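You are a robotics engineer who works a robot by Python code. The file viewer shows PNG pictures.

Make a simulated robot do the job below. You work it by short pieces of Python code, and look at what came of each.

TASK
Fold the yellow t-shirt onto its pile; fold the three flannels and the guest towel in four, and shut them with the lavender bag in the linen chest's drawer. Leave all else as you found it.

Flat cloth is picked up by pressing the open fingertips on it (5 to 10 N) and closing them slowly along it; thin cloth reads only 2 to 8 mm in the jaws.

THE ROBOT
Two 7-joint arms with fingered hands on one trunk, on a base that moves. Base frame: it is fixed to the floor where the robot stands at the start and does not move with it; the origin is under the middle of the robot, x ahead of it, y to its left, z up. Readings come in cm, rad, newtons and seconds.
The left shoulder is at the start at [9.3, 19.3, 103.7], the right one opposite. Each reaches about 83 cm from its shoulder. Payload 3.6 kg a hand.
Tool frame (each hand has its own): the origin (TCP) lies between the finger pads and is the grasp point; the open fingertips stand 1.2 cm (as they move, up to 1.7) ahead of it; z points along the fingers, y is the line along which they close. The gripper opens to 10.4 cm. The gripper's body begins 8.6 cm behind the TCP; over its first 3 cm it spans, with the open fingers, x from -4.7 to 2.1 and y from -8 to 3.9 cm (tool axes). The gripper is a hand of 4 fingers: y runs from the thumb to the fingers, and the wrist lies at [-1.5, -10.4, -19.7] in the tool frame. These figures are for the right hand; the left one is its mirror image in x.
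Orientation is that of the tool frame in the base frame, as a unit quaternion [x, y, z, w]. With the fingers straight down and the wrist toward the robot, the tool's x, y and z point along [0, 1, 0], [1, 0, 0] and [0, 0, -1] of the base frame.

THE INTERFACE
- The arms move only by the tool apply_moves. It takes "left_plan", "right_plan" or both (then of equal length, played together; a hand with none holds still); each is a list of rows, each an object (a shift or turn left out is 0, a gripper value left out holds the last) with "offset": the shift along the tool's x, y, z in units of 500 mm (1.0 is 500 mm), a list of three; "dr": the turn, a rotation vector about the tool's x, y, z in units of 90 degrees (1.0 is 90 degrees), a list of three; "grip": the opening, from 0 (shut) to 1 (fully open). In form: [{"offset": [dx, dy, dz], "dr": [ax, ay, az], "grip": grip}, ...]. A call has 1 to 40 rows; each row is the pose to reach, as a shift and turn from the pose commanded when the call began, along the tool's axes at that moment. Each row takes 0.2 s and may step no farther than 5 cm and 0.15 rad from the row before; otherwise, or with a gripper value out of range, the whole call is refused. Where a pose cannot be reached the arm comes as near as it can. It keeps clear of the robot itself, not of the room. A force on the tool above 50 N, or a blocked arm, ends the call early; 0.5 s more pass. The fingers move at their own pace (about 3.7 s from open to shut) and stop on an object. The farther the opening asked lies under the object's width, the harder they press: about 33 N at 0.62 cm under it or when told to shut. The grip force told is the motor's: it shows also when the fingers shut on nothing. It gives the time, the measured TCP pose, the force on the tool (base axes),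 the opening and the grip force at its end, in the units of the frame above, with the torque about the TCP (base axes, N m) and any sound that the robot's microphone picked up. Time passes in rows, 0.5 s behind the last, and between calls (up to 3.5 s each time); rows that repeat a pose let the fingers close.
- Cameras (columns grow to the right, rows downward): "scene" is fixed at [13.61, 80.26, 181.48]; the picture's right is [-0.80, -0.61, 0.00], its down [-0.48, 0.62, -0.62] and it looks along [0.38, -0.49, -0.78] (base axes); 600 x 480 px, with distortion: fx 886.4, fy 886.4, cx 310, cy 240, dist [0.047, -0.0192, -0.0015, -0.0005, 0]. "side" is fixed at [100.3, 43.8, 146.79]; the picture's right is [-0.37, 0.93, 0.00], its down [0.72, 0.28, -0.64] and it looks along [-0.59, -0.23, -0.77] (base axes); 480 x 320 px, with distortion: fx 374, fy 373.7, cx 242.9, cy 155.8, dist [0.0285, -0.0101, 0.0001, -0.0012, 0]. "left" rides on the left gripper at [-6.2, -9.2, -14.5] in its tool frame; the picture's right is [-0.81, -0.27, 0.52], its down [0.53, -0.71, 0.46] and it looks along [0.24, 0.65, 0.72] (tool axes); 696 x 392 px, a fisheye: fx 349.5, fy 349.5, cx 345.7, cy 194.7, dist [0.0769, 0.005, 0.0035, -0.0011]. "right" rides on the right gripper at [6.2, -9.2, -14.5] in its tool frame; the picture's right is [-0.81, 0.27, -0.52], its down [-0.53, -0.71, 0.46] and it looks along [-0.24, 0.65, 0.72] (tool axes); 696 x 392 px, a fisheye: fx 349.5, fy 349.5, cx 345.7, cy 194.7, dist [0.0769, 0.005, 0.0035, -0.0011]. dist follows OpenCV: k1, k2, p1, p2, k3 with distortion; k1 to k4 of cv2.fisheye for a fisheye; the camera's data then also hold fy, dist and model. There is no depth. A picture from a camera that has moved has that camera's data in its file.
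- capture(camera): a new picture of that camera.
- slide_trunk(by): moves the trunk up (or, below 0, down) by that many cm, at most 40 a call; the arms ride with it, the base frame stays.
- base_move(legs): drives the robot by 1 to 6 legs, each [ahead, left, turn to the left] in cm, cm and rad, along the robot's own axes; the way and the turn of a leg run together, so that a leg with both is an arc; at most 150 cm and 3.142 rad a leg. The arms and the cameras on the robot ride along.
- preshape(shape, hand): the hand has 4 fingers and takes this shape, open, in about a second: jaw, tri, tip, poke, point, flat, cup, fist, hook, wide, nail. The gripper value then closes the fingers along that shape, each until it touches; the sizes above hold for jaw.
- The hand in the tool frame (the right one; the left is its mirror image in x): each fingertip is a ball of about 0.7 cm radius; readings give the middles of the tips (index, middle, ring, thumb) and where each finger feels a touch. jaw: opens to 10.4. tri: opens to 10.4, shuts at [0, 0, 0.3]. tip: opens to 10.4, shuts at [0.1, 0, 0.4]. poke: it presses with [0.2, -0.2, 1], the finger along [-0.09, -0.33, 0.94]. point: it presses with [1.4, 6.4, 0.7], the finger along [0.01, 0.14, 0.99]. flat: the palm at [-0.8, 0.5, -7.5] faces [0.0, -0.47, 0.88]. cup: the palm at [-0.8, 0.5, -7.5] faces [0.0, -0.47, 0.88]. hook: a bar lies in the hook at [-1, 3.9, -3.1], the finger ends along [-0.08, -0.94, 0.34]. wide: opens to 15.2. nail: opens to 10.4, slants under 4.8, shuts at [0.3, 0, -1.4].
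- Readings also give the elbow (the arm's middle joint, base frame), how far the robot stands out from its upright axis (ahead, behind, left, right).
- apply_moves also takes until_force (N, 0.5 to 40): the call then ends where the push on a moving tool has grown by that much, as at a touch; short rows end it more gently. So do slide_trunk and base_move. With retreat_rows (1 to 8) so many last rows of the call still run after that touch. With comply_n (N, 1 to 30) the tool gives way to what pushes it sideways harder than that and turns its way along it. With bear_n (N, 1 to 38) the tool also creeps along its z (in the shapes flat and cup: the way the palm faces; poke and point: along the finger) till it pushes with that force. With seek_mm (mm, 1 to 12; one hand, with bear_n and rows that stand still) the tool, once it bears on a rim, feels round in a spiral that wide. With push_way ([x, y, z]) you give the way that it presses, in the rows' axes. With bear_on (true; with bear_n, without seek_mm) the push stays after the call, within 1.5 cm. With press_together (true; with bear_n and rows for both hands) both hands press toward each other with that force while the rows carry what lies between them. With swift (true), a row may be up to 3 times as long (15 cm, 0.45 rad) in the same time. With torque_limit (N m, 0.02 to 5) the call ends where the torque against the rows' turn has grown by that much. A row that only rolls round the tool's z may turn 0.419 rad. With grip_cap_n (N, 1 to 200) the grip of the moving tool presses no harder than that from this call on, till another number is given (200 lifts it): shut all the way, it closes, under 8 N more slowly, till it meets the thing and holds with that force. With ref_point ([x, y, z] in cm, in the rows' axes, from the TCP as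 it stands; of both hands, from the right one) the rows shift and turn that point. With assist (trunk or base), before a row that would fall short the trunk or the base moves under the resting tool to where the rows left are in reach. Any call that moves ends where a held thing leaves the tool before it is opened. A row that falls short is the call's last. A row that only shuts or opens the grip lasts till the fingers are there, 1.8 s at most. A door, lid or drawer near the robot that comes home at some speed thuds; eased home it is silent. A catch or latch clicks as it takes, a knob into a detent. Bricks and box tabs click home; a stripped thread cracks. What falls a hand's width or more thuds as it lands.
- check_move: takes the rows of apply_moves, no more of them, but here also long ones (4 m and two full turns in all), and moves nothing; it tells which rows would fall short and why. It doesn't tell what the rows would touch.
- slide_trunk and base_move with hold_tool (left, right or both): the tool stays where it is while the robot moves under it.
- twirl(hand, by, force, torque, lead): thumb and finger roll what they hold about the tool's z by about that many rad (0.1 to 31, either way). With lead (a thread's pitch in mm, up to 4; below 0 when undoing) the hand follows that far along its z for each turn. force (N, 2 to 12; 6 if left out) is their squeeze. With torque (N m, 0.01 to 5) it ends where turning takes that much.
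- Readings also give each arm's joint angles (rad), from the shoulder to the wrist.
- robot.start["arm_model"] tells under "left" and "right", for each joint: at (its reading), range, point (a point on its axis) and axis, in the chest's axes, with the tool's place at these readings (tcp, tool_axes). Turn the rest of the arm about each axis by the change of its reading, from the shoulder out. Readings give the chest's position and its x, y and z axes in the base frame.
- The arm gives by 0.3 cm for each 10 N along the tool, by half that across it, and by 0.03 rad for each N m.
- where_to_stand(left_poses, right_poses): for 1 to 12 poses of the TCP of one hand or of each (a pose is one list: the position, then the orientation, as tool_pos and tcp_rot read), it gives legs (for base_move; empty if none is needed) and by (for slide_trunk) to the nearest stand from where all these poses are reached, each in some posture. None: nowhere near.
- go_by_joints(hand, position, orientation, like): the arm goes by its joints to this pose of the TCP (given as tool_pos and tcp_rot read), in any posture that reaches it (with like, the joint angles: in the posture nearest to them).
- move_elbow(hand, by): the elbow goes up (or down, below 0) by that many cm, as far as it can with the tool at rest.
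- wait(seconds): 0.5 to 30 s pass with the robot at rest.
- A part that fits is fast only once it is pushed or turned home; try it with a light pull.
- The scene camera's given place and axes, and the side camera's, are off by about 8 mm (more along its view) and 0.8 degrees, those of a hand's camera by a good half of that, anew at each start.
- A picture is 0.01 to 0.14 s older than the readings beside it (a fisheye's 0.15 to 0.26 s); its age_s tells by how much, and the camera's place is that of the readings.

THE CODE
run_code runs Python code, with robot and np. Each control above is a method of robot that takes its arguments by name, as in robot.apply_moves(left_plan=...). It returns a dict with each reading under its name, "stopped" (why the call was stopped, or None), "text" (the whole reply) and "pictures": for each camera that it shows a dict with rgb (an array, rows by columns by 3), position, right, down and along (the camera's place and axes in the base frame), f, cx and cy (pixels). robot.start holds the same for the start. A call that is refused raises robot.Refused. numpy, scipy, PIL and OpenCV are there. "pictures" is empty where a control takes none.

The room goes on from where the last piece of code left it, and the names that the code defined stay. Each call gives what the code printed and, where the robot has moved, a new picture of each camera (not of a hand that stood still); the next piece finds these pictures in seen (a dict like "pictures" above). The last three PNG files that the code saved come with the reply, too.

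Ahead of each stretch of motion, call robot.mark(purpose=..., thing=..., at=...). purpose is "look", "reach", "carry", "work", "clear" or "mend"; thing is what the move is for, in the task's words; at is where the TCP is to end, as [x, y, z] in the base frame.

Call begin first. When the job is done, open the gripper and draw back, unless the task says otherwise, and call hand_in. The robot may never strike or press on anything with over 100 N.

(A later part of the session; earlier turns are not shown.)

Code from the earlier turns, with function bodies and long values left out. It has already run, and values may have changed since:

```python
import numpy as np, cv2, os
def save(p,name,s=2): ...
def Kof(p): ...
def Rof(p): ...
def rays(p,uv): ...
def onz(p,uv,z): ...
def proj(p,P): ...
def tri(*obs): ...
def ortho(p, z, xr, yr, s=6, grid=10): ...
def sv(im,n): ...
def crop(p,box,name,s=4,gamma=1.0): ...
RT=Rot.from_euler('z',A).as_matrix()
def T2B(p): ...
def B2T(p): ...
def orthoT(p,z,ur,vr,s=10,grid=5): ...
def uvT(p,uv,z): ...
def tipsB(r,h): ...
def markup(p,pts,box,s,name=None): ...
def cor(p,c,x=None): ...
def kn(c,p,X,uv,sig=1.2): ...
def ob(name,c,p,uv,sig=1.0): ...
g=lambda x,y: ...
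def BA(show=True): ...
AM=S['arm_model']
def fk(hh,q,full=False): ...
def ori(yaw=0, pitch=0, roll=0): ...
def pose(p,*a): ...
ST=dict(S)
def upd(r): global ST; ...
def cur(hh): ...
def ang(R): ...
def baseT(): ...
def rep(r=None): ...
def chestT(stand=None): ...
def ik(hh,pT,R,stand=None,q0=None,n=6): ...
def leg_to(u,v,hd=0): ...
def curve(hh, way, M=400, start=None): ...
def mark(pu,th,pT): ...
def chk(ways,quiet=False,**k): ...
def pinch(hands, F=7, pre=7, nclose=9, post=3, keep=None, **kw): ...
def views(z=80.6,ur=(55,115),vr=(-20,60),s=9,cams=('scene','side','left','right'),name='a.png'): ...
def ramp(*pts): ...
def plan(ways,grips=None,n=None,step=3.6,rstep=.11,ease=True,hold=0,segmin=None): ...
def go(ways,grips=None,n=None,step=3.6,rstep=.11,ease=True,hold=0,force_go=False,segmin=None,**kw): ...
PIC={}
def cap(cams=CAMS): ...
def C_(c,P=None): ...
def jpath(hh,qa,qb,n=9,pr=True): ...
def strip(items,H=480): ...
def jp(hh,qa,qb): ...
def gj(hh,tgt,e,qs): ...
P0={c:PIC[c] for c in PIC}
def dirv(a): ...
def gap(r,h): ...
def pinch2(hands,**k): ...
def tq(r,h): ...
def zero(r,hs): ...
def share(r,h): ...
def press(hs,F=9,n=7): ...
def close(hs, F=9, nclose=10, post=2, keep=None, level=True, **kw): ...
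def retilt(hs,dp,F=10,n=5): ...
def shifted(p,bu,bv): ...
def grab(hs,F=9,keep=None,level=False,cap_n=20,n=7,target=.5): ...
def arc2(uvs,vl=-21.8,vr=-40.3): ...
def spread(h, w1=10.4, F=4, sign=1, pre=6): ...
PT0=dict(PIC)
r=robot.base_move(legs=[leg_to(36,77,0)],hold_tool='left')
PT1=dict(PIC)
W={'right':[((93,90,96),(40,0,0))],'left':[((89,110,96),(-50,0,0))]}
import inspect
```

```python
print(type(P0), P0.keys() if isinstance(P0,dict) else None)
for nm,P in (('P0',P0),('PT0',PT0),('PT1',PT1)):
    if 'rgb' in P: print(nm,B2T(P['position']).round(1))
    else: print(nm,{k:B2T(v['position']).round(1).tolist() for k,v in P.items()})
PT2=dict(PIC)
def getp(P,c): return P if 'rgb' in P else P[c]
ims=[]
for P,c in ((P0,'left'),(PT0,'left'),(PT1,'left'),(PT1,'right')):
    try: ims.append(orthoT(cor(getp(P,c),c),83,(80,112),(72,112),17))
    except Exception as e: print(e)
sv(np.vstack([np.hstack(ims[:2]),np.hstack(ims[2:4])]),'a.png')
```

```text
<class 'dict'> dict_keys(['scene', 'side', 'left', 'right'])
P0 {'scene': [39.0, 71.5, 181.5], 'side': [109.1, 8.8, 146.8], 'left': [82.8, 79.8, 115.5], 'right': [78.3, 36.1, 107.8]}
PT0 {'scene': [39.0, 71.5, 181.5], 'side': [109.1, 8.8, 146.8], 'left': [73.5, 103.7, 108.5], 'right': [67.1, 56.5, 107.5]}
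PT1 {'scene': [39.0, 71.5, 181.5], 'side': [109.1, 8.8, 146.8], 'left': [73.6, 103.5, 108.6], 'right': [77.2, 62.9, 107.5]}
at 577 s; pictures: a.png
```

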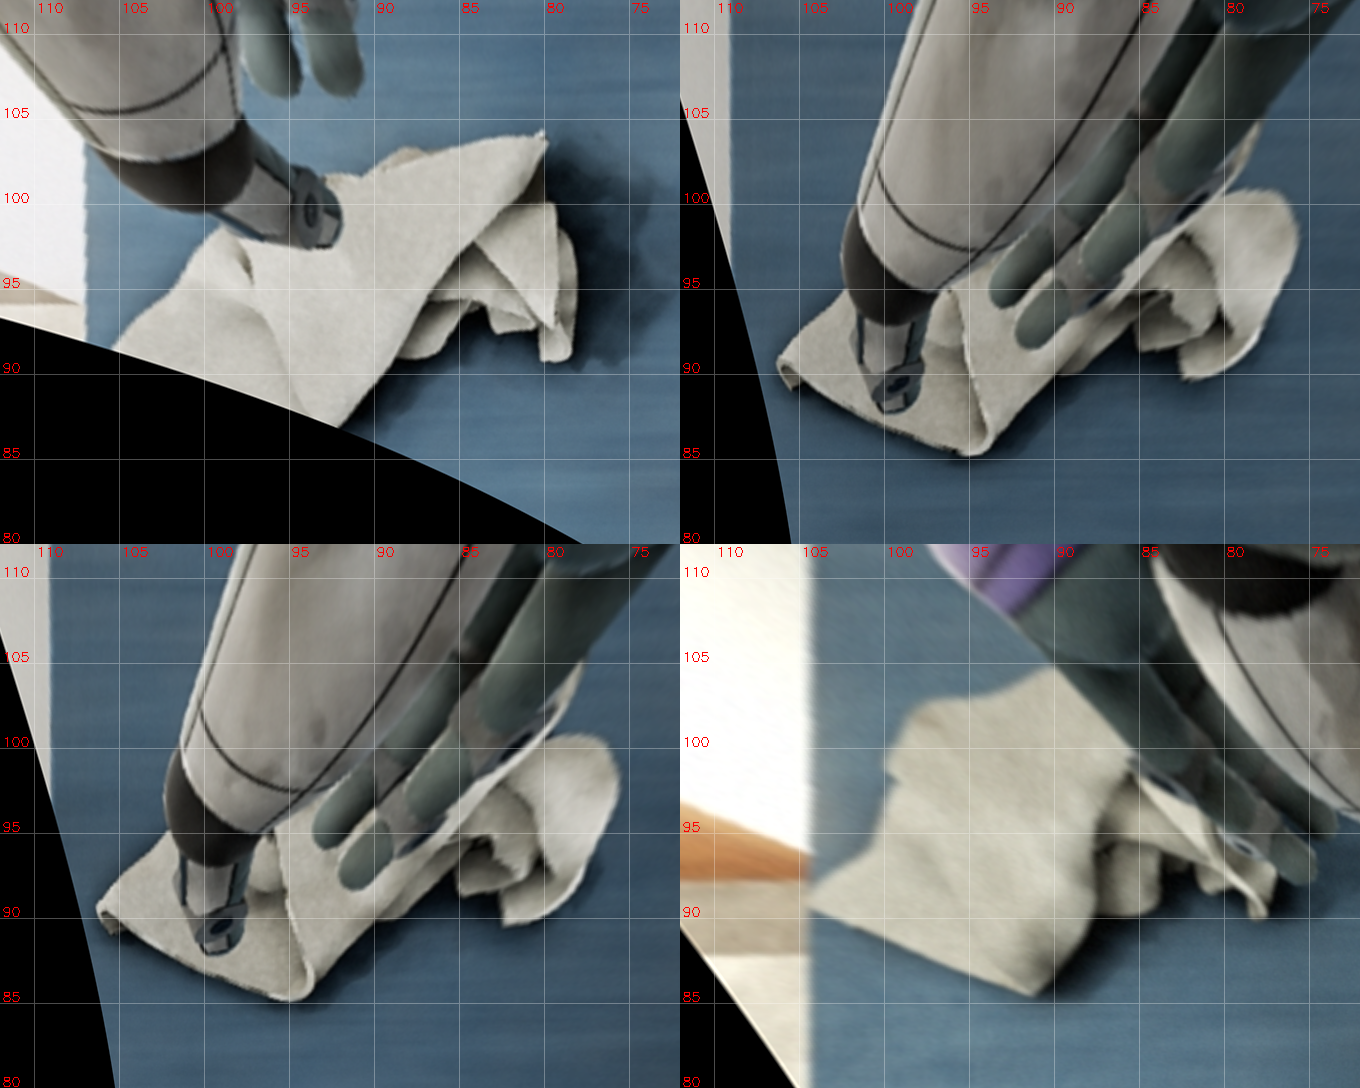

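```python
q0=np.array(ST['left_joint angles'])
for p,e in (((93,101,92),(-68,0,0)),((96.5,96,84),(-72,0,0)),((96.5,96,110),(-50,0,0)),((92,96,135),(-10,20,0))):
    print(p,ik('left',p,ori(*e),None,q0,1))
chk({'left':[((93,100.5,92),(-68,0,0))]})
crop(PIC['right'],(250,10,430,170),'a.png',6,1.3)
crop(P0['left'],(200,150,520,392),'b.png',4,1.3)
```

```text
(93, 101, 92) (np.float64(0.0), array([ 2.22,  0.97, -1.82,  1.42,  2.17, -1.  , -0.94]), array([ 63., 121., 115.]))
(96.5, 96, 84) (np.float64(0.0), array([ 2.03,  0.75, -1.79,  1.19,  2.21, -0.92, -1.09]), array([ 68., 116., 111.]))
(96.5, 96, 110) (np.float64(0.0), array([ 2.52,  0.8 , -1.72,  1.33,  2.04, -1.18, -0.36]), array([ 65., 117., 123.]))
(92, 96, 135) (np.float64(0.0), array([ 2.87,  0.77, -1.45,  1.45,  1.53, -1.43,  0.57]), array([ 61., 116., 131.]))
5 rows: ['every row is in reach']
at 577 s; pictures: scene, side, a.png, b.png
```

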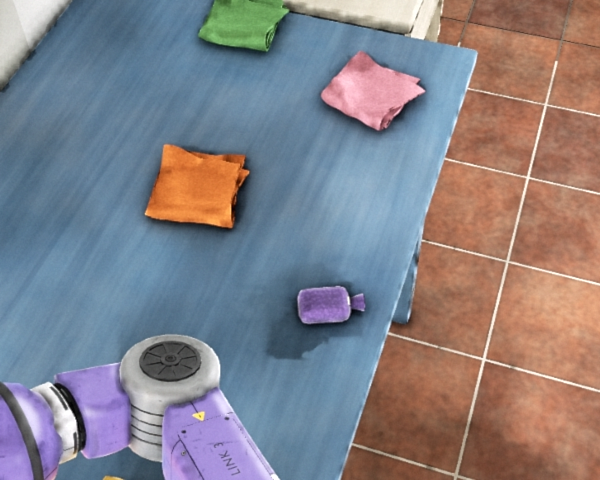

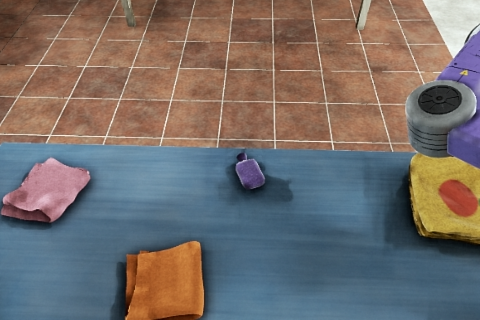

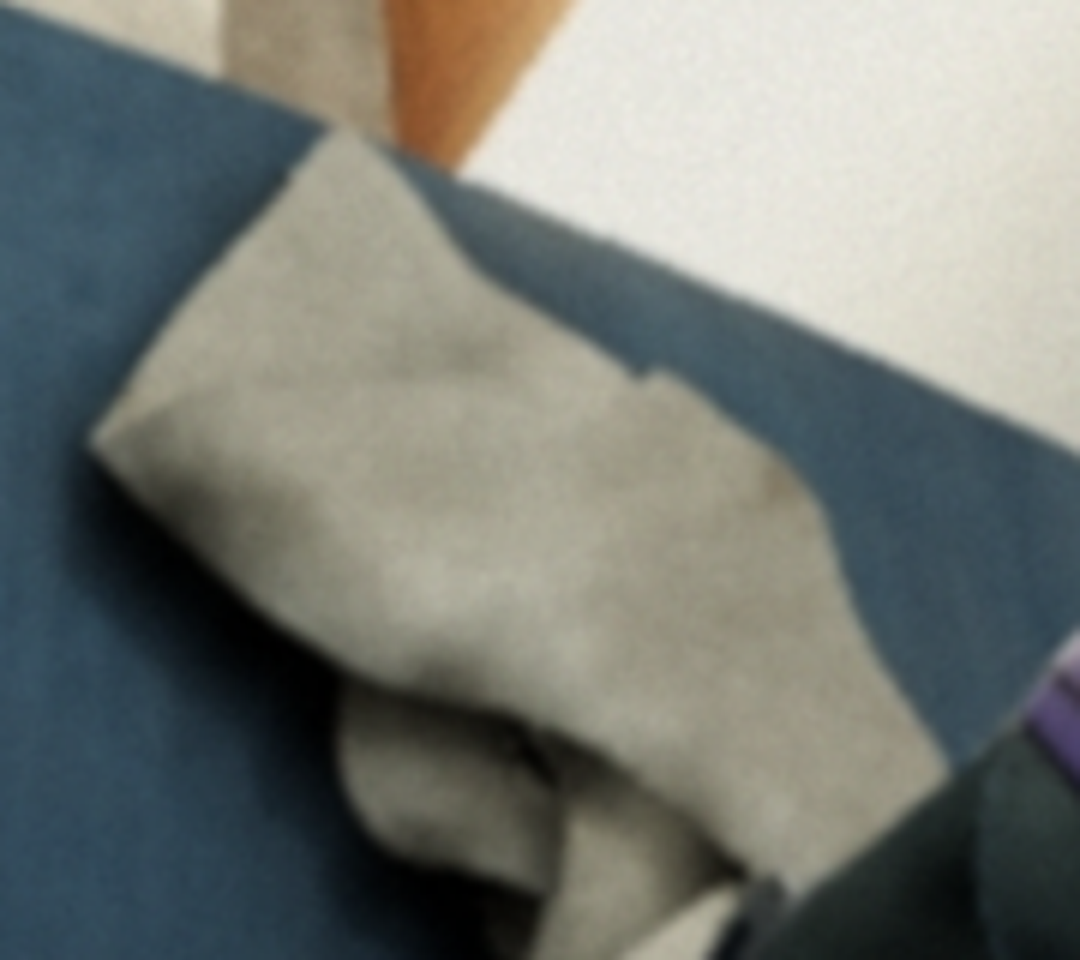

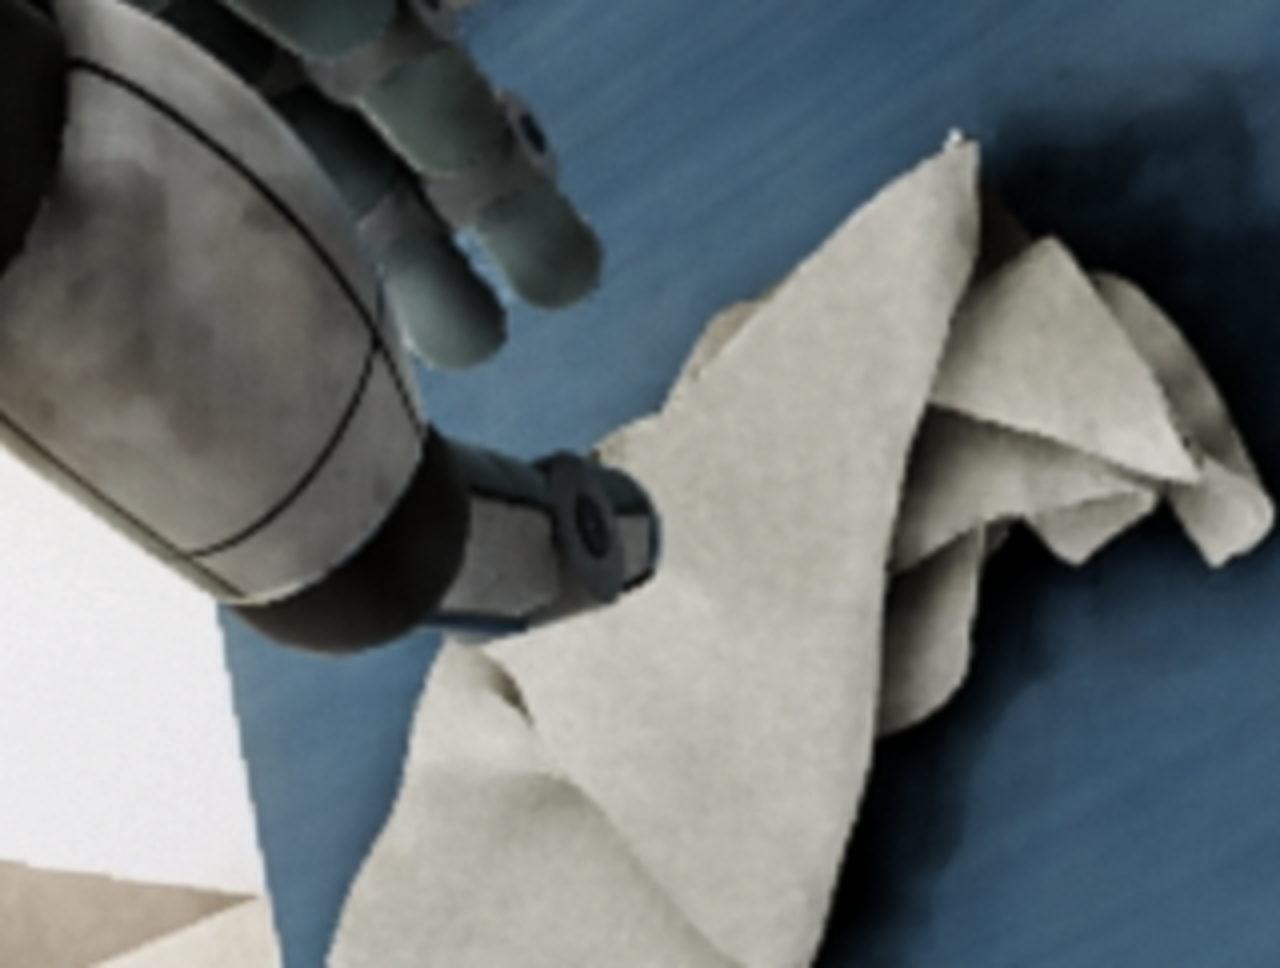

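```python
mark('reach','guest towel',(93,101,92))
r=go({'left':[((93,101,92),(-68,0,0))]},grips={'left':3.3})
cap(('left','right')); PT3=dict(PIC)
crop(PIC['left'],(200,80,520,392),'a.png',3.5,1.3)
views(84,(80,112),(75,112),18,('left','right'),'b.png')
```

```text
t 578.7 stopped: None []
  left [ 93. 101.  92.] ypr [-68.   0.   0.] F [ 0.4 -0.1 -0.2] w 3.3 gf 0.2 elb [ 63. 121. 115.] q [ 2.23  0.97 -1.83  1.43  2.18 -1.   -0.94]
  right [86.7 68.6 93. ] ypr [65. -0. -0.] F [ 0.5 -0.1 -0.1] w 3.25 gf 0.0 elb [ 66.  37. 105.] q [ 1.66  0.8  -1.02  1.89  1.45 -1.24 -0.17]
  base [36.1 77.1  0.4] chest [ 41.9  77.2 114.5] trunk [-36.9, 16.7] out [63.0, 27.0, 50.0, 48.0]
at 579 s; pictures: scene, left, side, a.png, b.png
```

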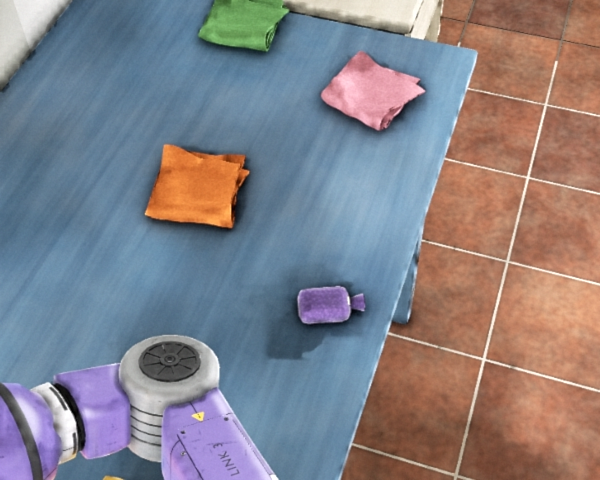

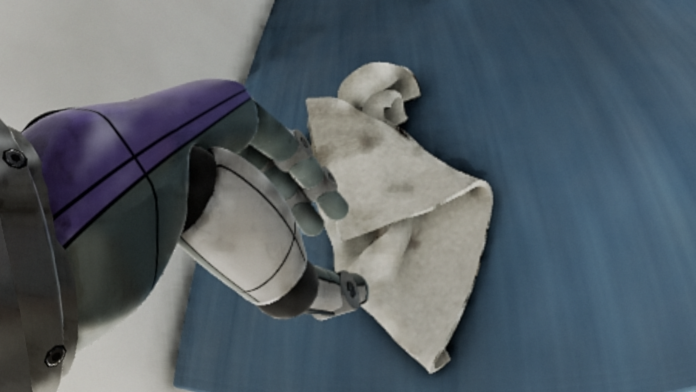

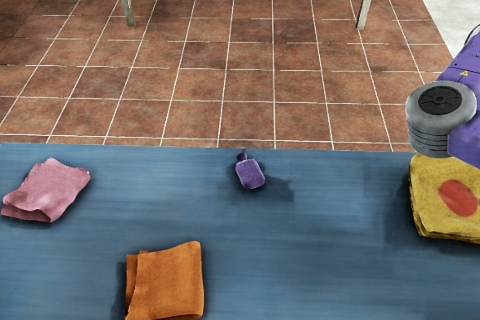

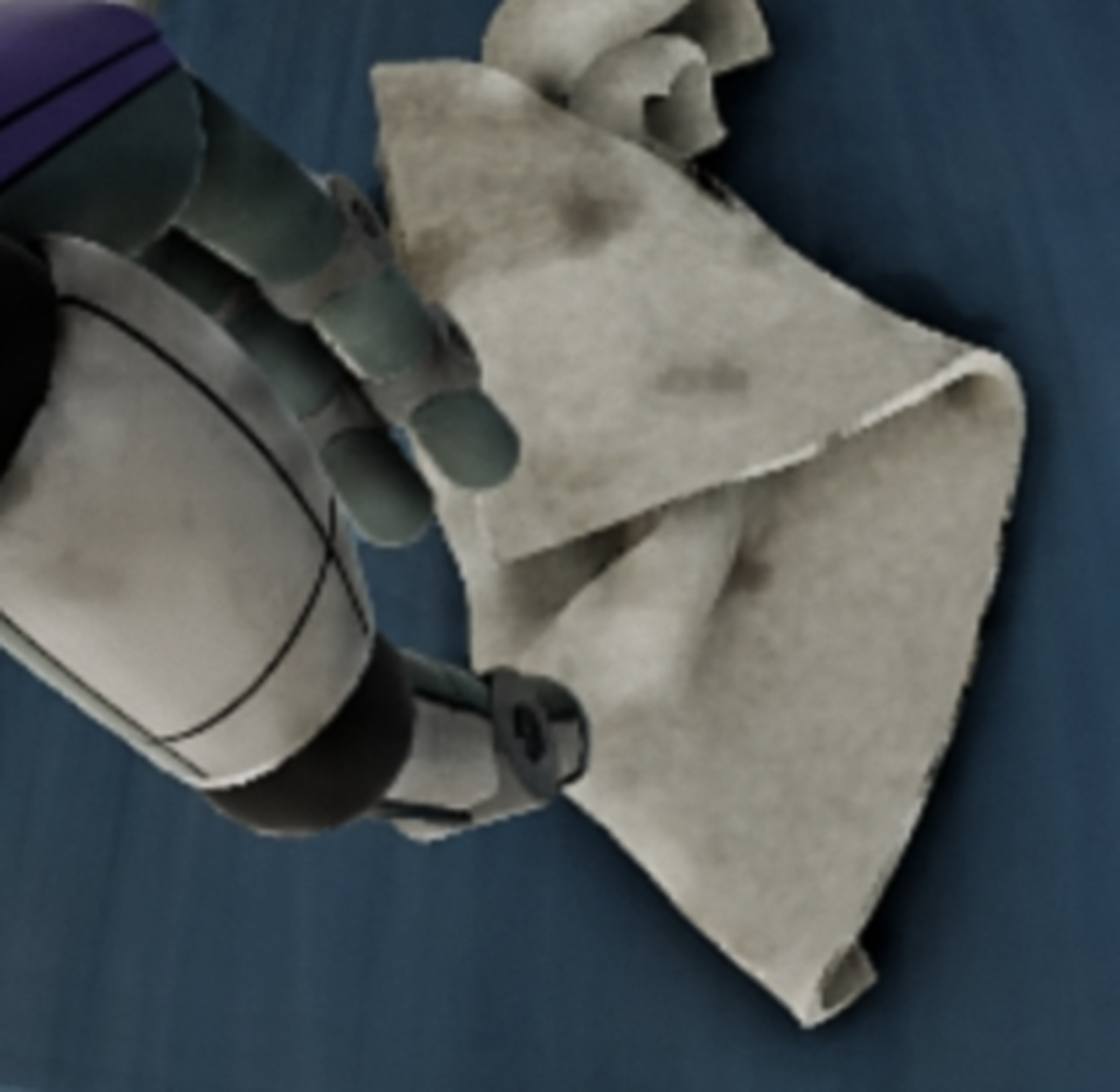

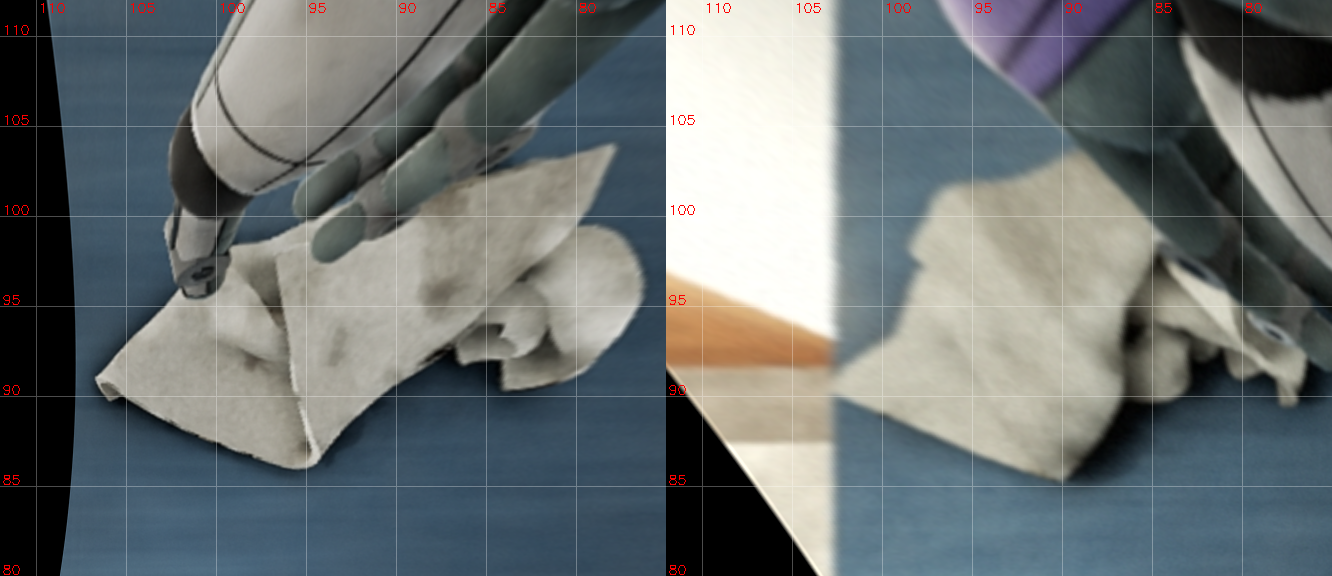

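```python
L,Rr=C_('left'),C_('right')
def T3(*o):
    X,e=tri(*o);return B2T(X).round(1),e
lc=lambda x,y:(200+x/3.5,80+y/3.5)
rc=lambda x,y:(250+x/6,10+y/6)
print('K1',T3((L,lc(498,562)),(Rr,rc(660,372))))
print('loop',T3((L,lc(1005,362)),(Rr,rc(92,440))))
print('tip',T3((L,lc(808,1025)),(Rr,rc(340,125))))
L2=C_('left',PT2);L0=C_('left',P0)
print('loop2',T3((L,lc(1005,362)),(L2,(402,235))))
print('tip2',T3((L,lc(808,1025)),(L2,(323,379))))
print('far tip',T3((L,lc(373,68)),(L0,(200+965/4,150+140/4))))
for z in (82,83,84,85): print(z,uvT(L,lc(498,562),z),uvT(Rr,rc(660,372),z),uvT(L,lc(480,495),z),uvT(L,lc(680,500),z))
```

```text
K1 (array([97.3, 97.1, 84.8]), [0.01, 0.01])
loop (array([86.2, 93.2, 81.4]), [0.17, 0.17])
tip (array([ 91.6, 106.6,  81.7]), [0.05, 0.05])
loop2 (array([86.4, 93.2, 81.5]), [0.06, 0.06])
tip2 (array([ 92.1, 106.6,  80.6]), [0.02, 0.02])
far tip (array([102.3,  80. ,  85.4]), [0.13, 0.13])
82 [[99.1 95.7 82. ]] [[ 99.7 101.3  82. ]] [[99.7 93.7 82. ]] [[94.2 95.  82. ]]
83 [[98.4 96.2 83. ]] [[98.8 99.8 83. ]] [[99.  94.3 83. ]] [[93.7 95.6 83. ]]
84 [[97.8 96.7 84. ]] [[98.  98.3 84. ]] [[98.4 94.9 84. ]] [[93.3 96.1 84. ]]
85 [[97.1 97.2 85. ]] [[97.1 96.8 85. ]] [[97.7 95.5 85. ]] [[92.8 96.6 85. ]]
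at 579 s; pictures: none, as the robot has not moved
```

```python
rows=[]
for z in (82.5,83.5,84.5):
    ims=[orthoT(p,z,(89,101),(92,104),30,grid=2) for p in (L,L2,L0)]
    rows.append(np.hstack(ims))
im=np.vstack(rows).astype(float); im=np.clip((im-70)*1.8,0,255).astype(np.uint8)
sv(im,'a.png')
for p,e in (((96,96.5,85),(-80,20,0)),((96,96.5,85),(-80,30,0)),((96,96.5,85),(-72,25,0))):
    print(p,e,ik('left',p,ori(*e),None,np.array(ST['left_joint angles']),1))
print(np.array(AM['left']['range']).round(2).tolist())
```

```text
(96, 96.5, 85) (-80, 20, 0) (np.float64(0.0), array([ 1.82,  0.79, -1.52,  1.01,  2.52, -1.11, -1.56]), array([ 67., 117., 107.]))
(96, 96.5, 85) (-80, 30, 0) (np.float64(0.0), array([ 1.71,  0.77, -1.39,  0.91,  2.64, -1.2 , -1.7 ]), array([ 66., 116., 105.]))
(96, 96.5, 85) (-72, 25, 0) (np.float64(0.0), array([ 1.72,  0.88, -1.41,  1.15,  2.53, -0.95, -1.51]), array([ 64., 119., 106.]))
[[-1.15, 2.97], [-0.4, 2.57], [-2.57, 2.57], [0.03, 2.51], [-2.86, 2.86], [-2.01, 2.01], [-3.0, 3.0]]
at 579 s; pictures: a.png
```

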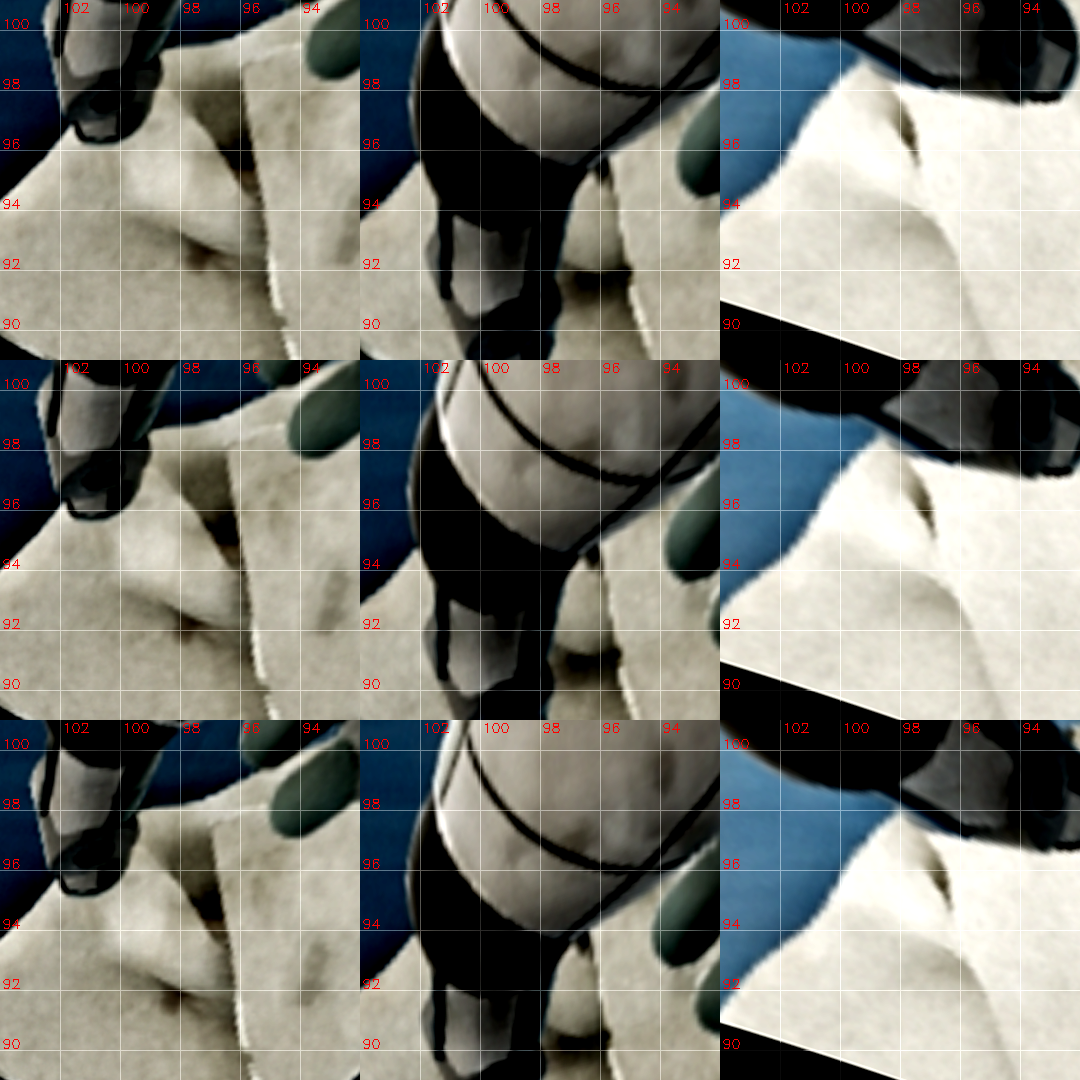

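```python
mark('reach','guest towel',(97.5,96.5,85.1))
r=go({'left':[((96.6,98.2,88.5),(-76,22,0)),((97.5,96.5,85.1),(-78,28,0))]},grips={'left':3.0},segmin=2)
print(B2T(tipsB(r,'left')).round(1))
cap(('left','right')); PT4=dict(PIC)
crop(PIC['left'],(220,130,480,370),'a.png',4.5,1.3)
crop(PIC['right'],(250,0,430,140),'b.png',6,1.3)
```

```text
t 580.8 stopped: None []
  left [97.5 96.6 85. ] ypr [-78.  28.   0.] F [ 0.3 -0.   0.1] w 2.96 gf 0.1 elb [ 67. 115. 104.] q [ 1.66  0.72 -1.24  0.86  2.47 -1.2  -1.61]
  right [86.7 68.6 93. ] ypr [65. -0. -0.] F [ 0.2 -0.1 -0.1] w 3.25 gf 0.0 elb [ 66.  37. 105.] q [ 1.66  0.8  -1.02  1.89  1.45 -1.23 -0.17]
  base [36.1 77.1  0.4] chest [ 41.9  77.2 114.6] trunk [-36.9, 16.7] out [66.0, 27.0, 47.0, 48.0]
[[ 97.4  94.3  85.6]
 [ 99.   94.7  85.6]
 [100.7  95.1  86. ]
 [ 97.1  98.4  83.6]]
at 581 s; pictures: scene, left, side, a.png, b.png
```

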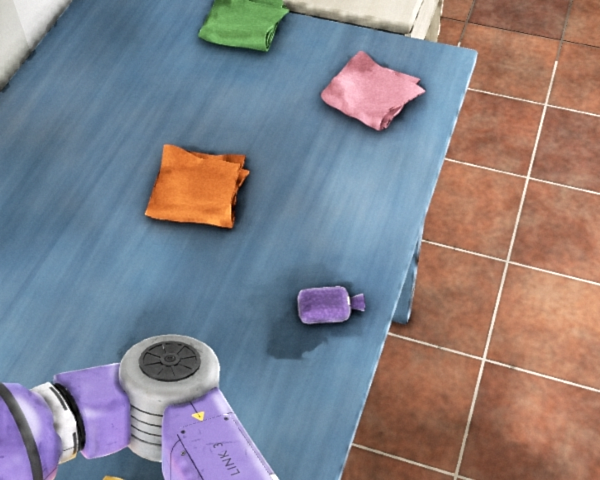

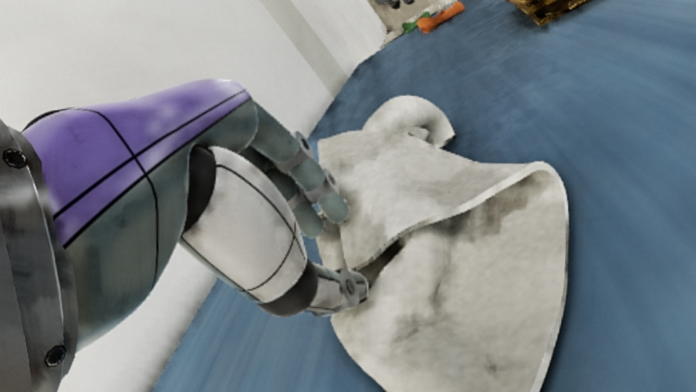

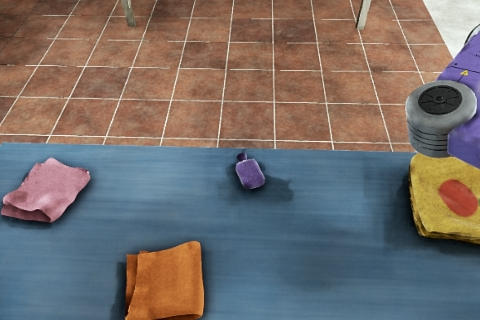

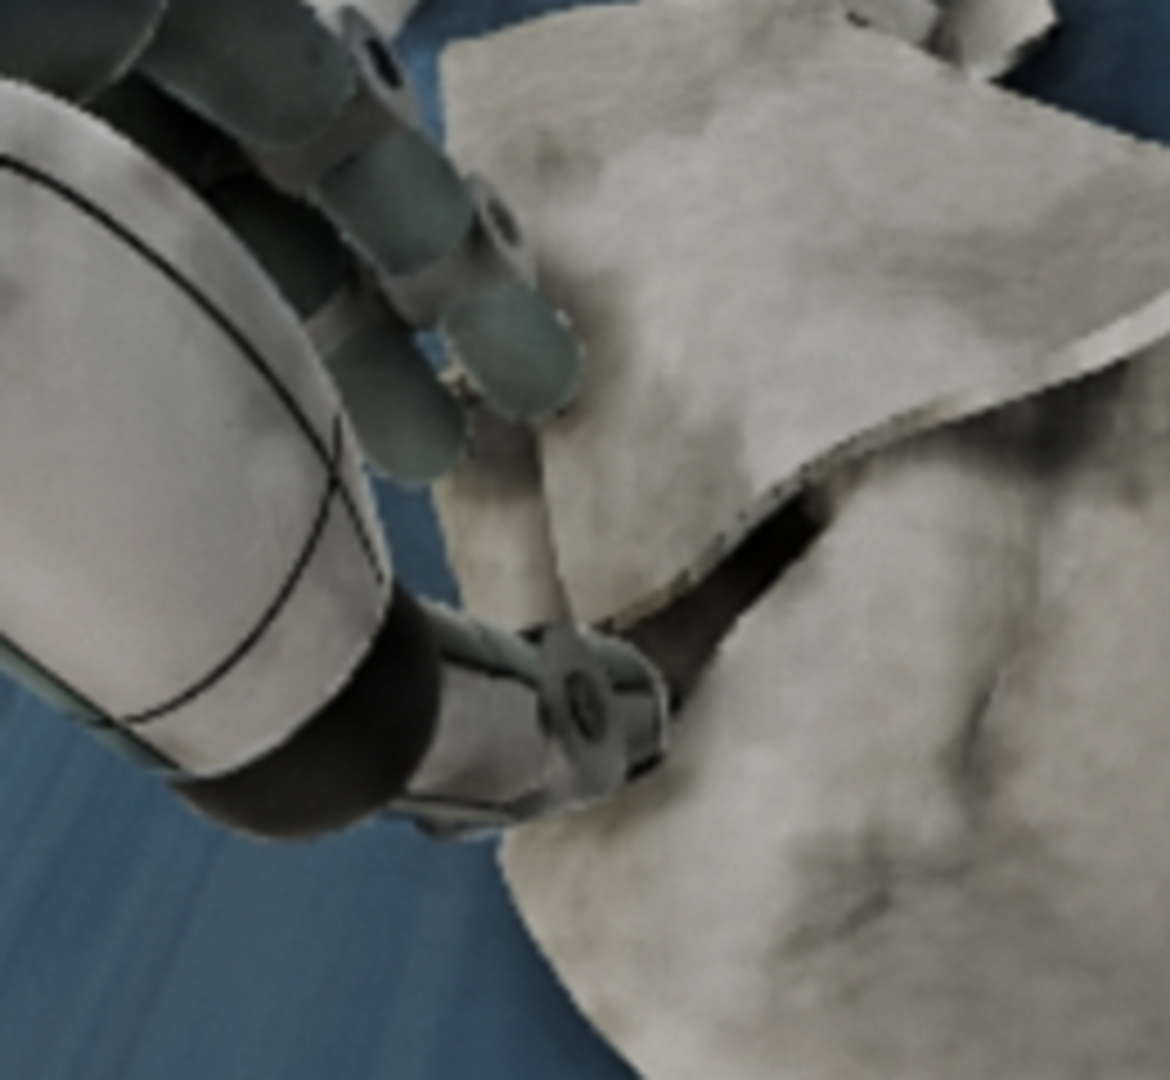

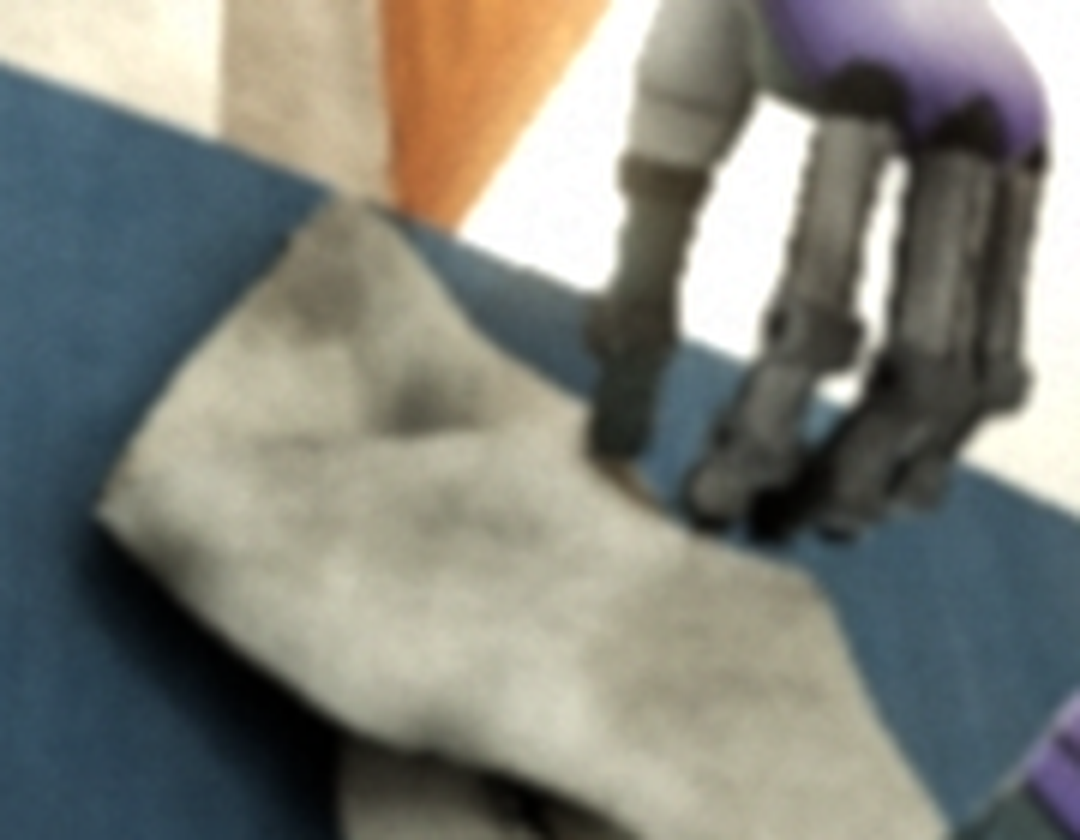

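```python
L4,R4=C_('left'),C_('right')
lc=lambda x,y:(220+x/4.5,130+y/4.5)
rc=lambda x,y:(250+x/6,y/6)
print('K1',T3((L4,lc(585,635)),(R4,rc(590,450))))
print('hem bend',T3((L4,lc(840,440)),(R4,rc(440,440))))
for z in (82.5,83,83.5,84,84.5): print(z,uvT(L4,lc(585,635),z),uvT(L4,lc(540,430),z),uvT(L4,lc(840,440),z),uvT(R4,rc(590,450),z),uvT(R4,rc(690,535),z))
def proj1(p,XT):
    return project(p,np.array([T2B(XT)])) if 'project' in globals() else None
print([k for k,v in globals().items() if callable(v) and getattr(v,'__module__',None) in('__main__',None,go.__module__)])
```

```text
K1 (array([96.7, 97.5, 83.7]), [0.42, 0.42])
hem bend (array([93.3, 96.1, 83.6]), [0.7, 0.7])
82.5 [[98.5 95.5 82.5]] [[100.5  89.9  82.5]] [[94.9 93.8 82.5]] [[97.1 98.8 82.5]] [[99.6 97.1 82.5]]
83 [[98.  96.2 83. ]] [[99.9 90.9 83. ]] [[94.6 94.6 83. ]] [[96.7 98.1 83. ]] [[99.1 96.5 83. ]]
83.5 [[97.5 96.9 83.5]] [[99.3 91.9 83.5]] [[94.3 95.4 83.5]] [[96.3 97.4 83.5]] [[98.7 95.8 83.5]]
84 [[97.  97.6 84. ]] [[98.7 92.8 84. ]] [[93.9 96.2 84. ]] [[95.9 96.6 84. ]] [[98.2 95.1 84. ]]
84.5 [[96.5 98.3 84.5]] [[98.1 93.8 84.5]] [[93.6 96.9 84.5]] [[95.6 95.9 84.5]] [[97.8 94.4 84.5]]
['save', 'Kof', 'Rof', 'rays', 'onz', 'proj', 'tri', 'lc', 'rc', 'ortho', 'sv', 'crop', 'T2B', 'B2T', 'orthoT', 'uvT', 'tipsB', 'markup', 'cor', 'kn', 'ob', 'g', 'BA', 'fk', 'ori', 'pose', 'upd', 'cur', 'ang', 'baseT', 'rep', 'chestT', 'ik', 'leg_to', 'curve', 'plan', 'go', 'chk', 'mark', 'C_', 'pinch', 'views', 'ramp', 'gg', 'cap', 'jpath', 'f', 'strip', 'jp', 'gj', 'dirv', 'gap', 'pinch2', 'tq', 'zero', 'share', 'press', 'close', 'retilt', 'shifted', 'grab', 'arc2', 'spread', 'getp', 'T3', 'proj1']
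at 581 s; pictures: none, as the robot has not moved
```

```python
mark('reach','guest towel',(96.4,94.4,84.1))
r=go({'left':[((97.4,96.5,84.1),(-78,29,0)),((96.4,94.4,84.1),(-78,30,0))]},segmin=3)
print(B2T(tipsB(r,'left')).round(1))
cap(('left','right')); PT5=dict(PIC)
crop(PIC['left'],(220,130,480,370),'a.png',4.5,1.3)
crop(PIC['right'],(250,0,430,140),'b.png',6,1.3)
```

```text
t 582.7 stopped: None []
  left [96.4 94.4 84.2] ypr [-78.  30.   0.] F [0.4 0.2 0. ] w 2.94 gf 0.0 elb [ 66. 115. 102.] q [ 1.57  0.73 -1.14  0.96  2.43 -1.16 -1.59]
  right [86.7 68.6 93. ] ypr [65. -0. -0.] F [ 0.2  0.  -0.1] w 3.25 gf 0.0 elb [ 66.  37. 105.] q [ 1.66  0.8  -1.02  1.89  1.45 -1.23 -0.17]
  base [36.1 77.1  0.4] chest [ 41.9  77.2 114.6] trunk [-36.9, 16.7] out [65.0, 27.0, 47.0, 48.0]
[[96.3 92.2 84.9]
 [98.  92.6 84.9]
 [99.6 93.  85.4]
 [96.1 96.2 82.8]]
at 583 s; pictures: scene, left, side, a.png, b.png
```

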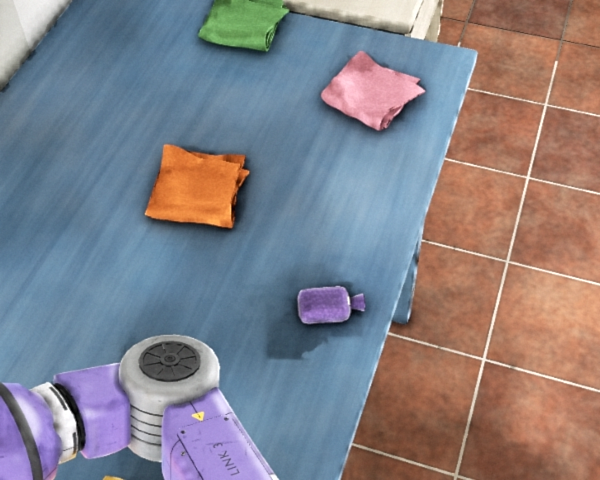

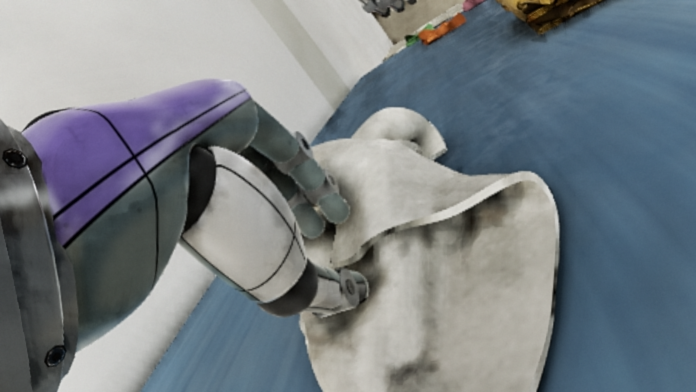

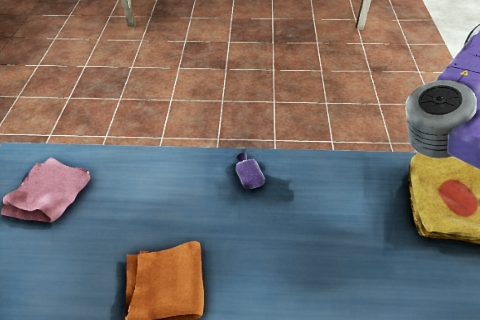

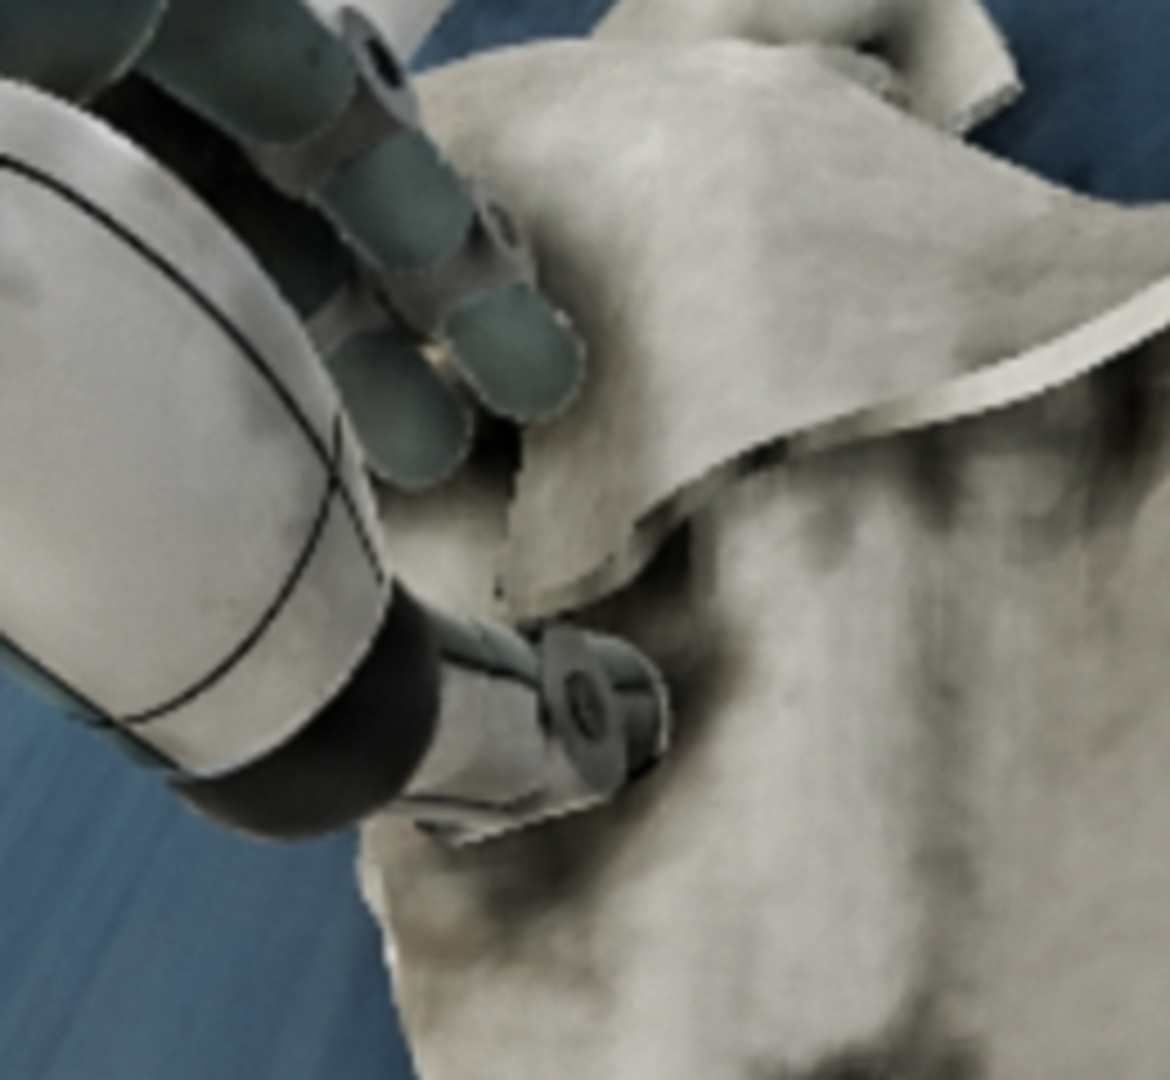

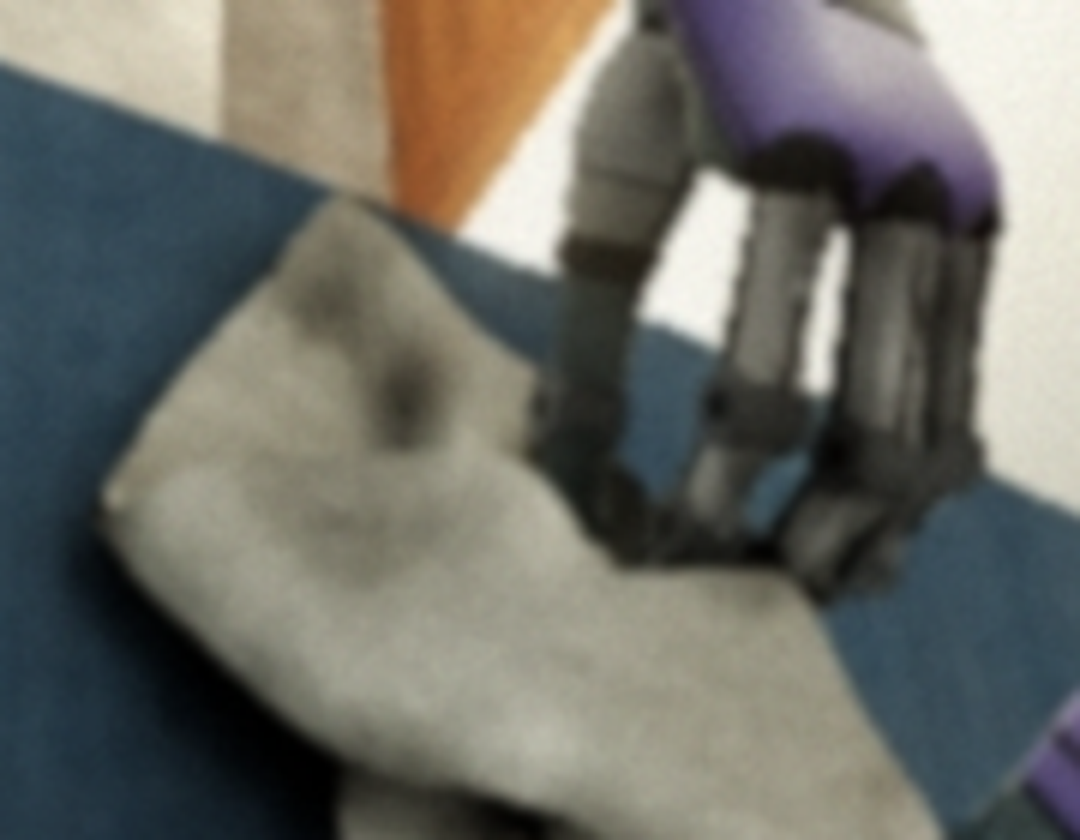

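```python
def tcp_for_thumb(th,e,w):
    R=RT.T@ori(*e); return np.array(th)-R@np.array([0,-(w/2+.8),.3])
w1=tcp_for_thumb((95.8,95.7,82.7),(-88,20,0),3.0)
w2=tcp_for_thumb((95.7,95.2,82.7),(-88,18,0),0.3)
print(w1,w2)
mark('reach','guest towel',w2)
r=go({'left':[(w1,(-88,20,0)),(w2,(-88,18,0))]},grips={'left':ramp((0,3),(1,3),(2,0))},segmin=[3,8],hold=2,ease=False,grip_cap_n=20)
print(gap(r,'left'),B2T(tipsB(r,'left')).round(1))
cap(('left','right'))
crop(PIC['left'],(220,130,480,370),'a.png',4,1.3)
```

```text
[95.87184714 93.64256711 83.76855412] [95.72829646 94.38969532 83.2788831 ]
t 585.9 stopped: None []
  left [95.7 94.4 83.3] ypr [-88.  18.  -0.] F [ 0.6 -0.4  1.4] w 0.52 gf 20.2 elb [ 68. 113. 104.] q [ 1.7   0.65 -1.24  0.87  2.25 -1.3  -1.56]
  right [86.7 68.6 93. ] ypr [65. -0. -0.] F [ 0.2  0.  -0.1] w 3.25 gf 0.1 elb [ 66.  37. 105.] q [ 1.66  0.8  -1.02  1.89  1.45 -1.23 -0.17]
  base [36.1 77.1  0.4] chest [ 41.9  77.2 114.6] trunk [-36.9, 16.7] out [64.0, 27.0, 45.0, 48.0]
(1.04, 0.17) [[95.  93.2 83.2]
 [96.8 93.7 83.4]
 [98.5 93.9 83.5]
 [95.5 94.7 83. ]]
at 586 s; pictures: scene, left, side, a.png
```

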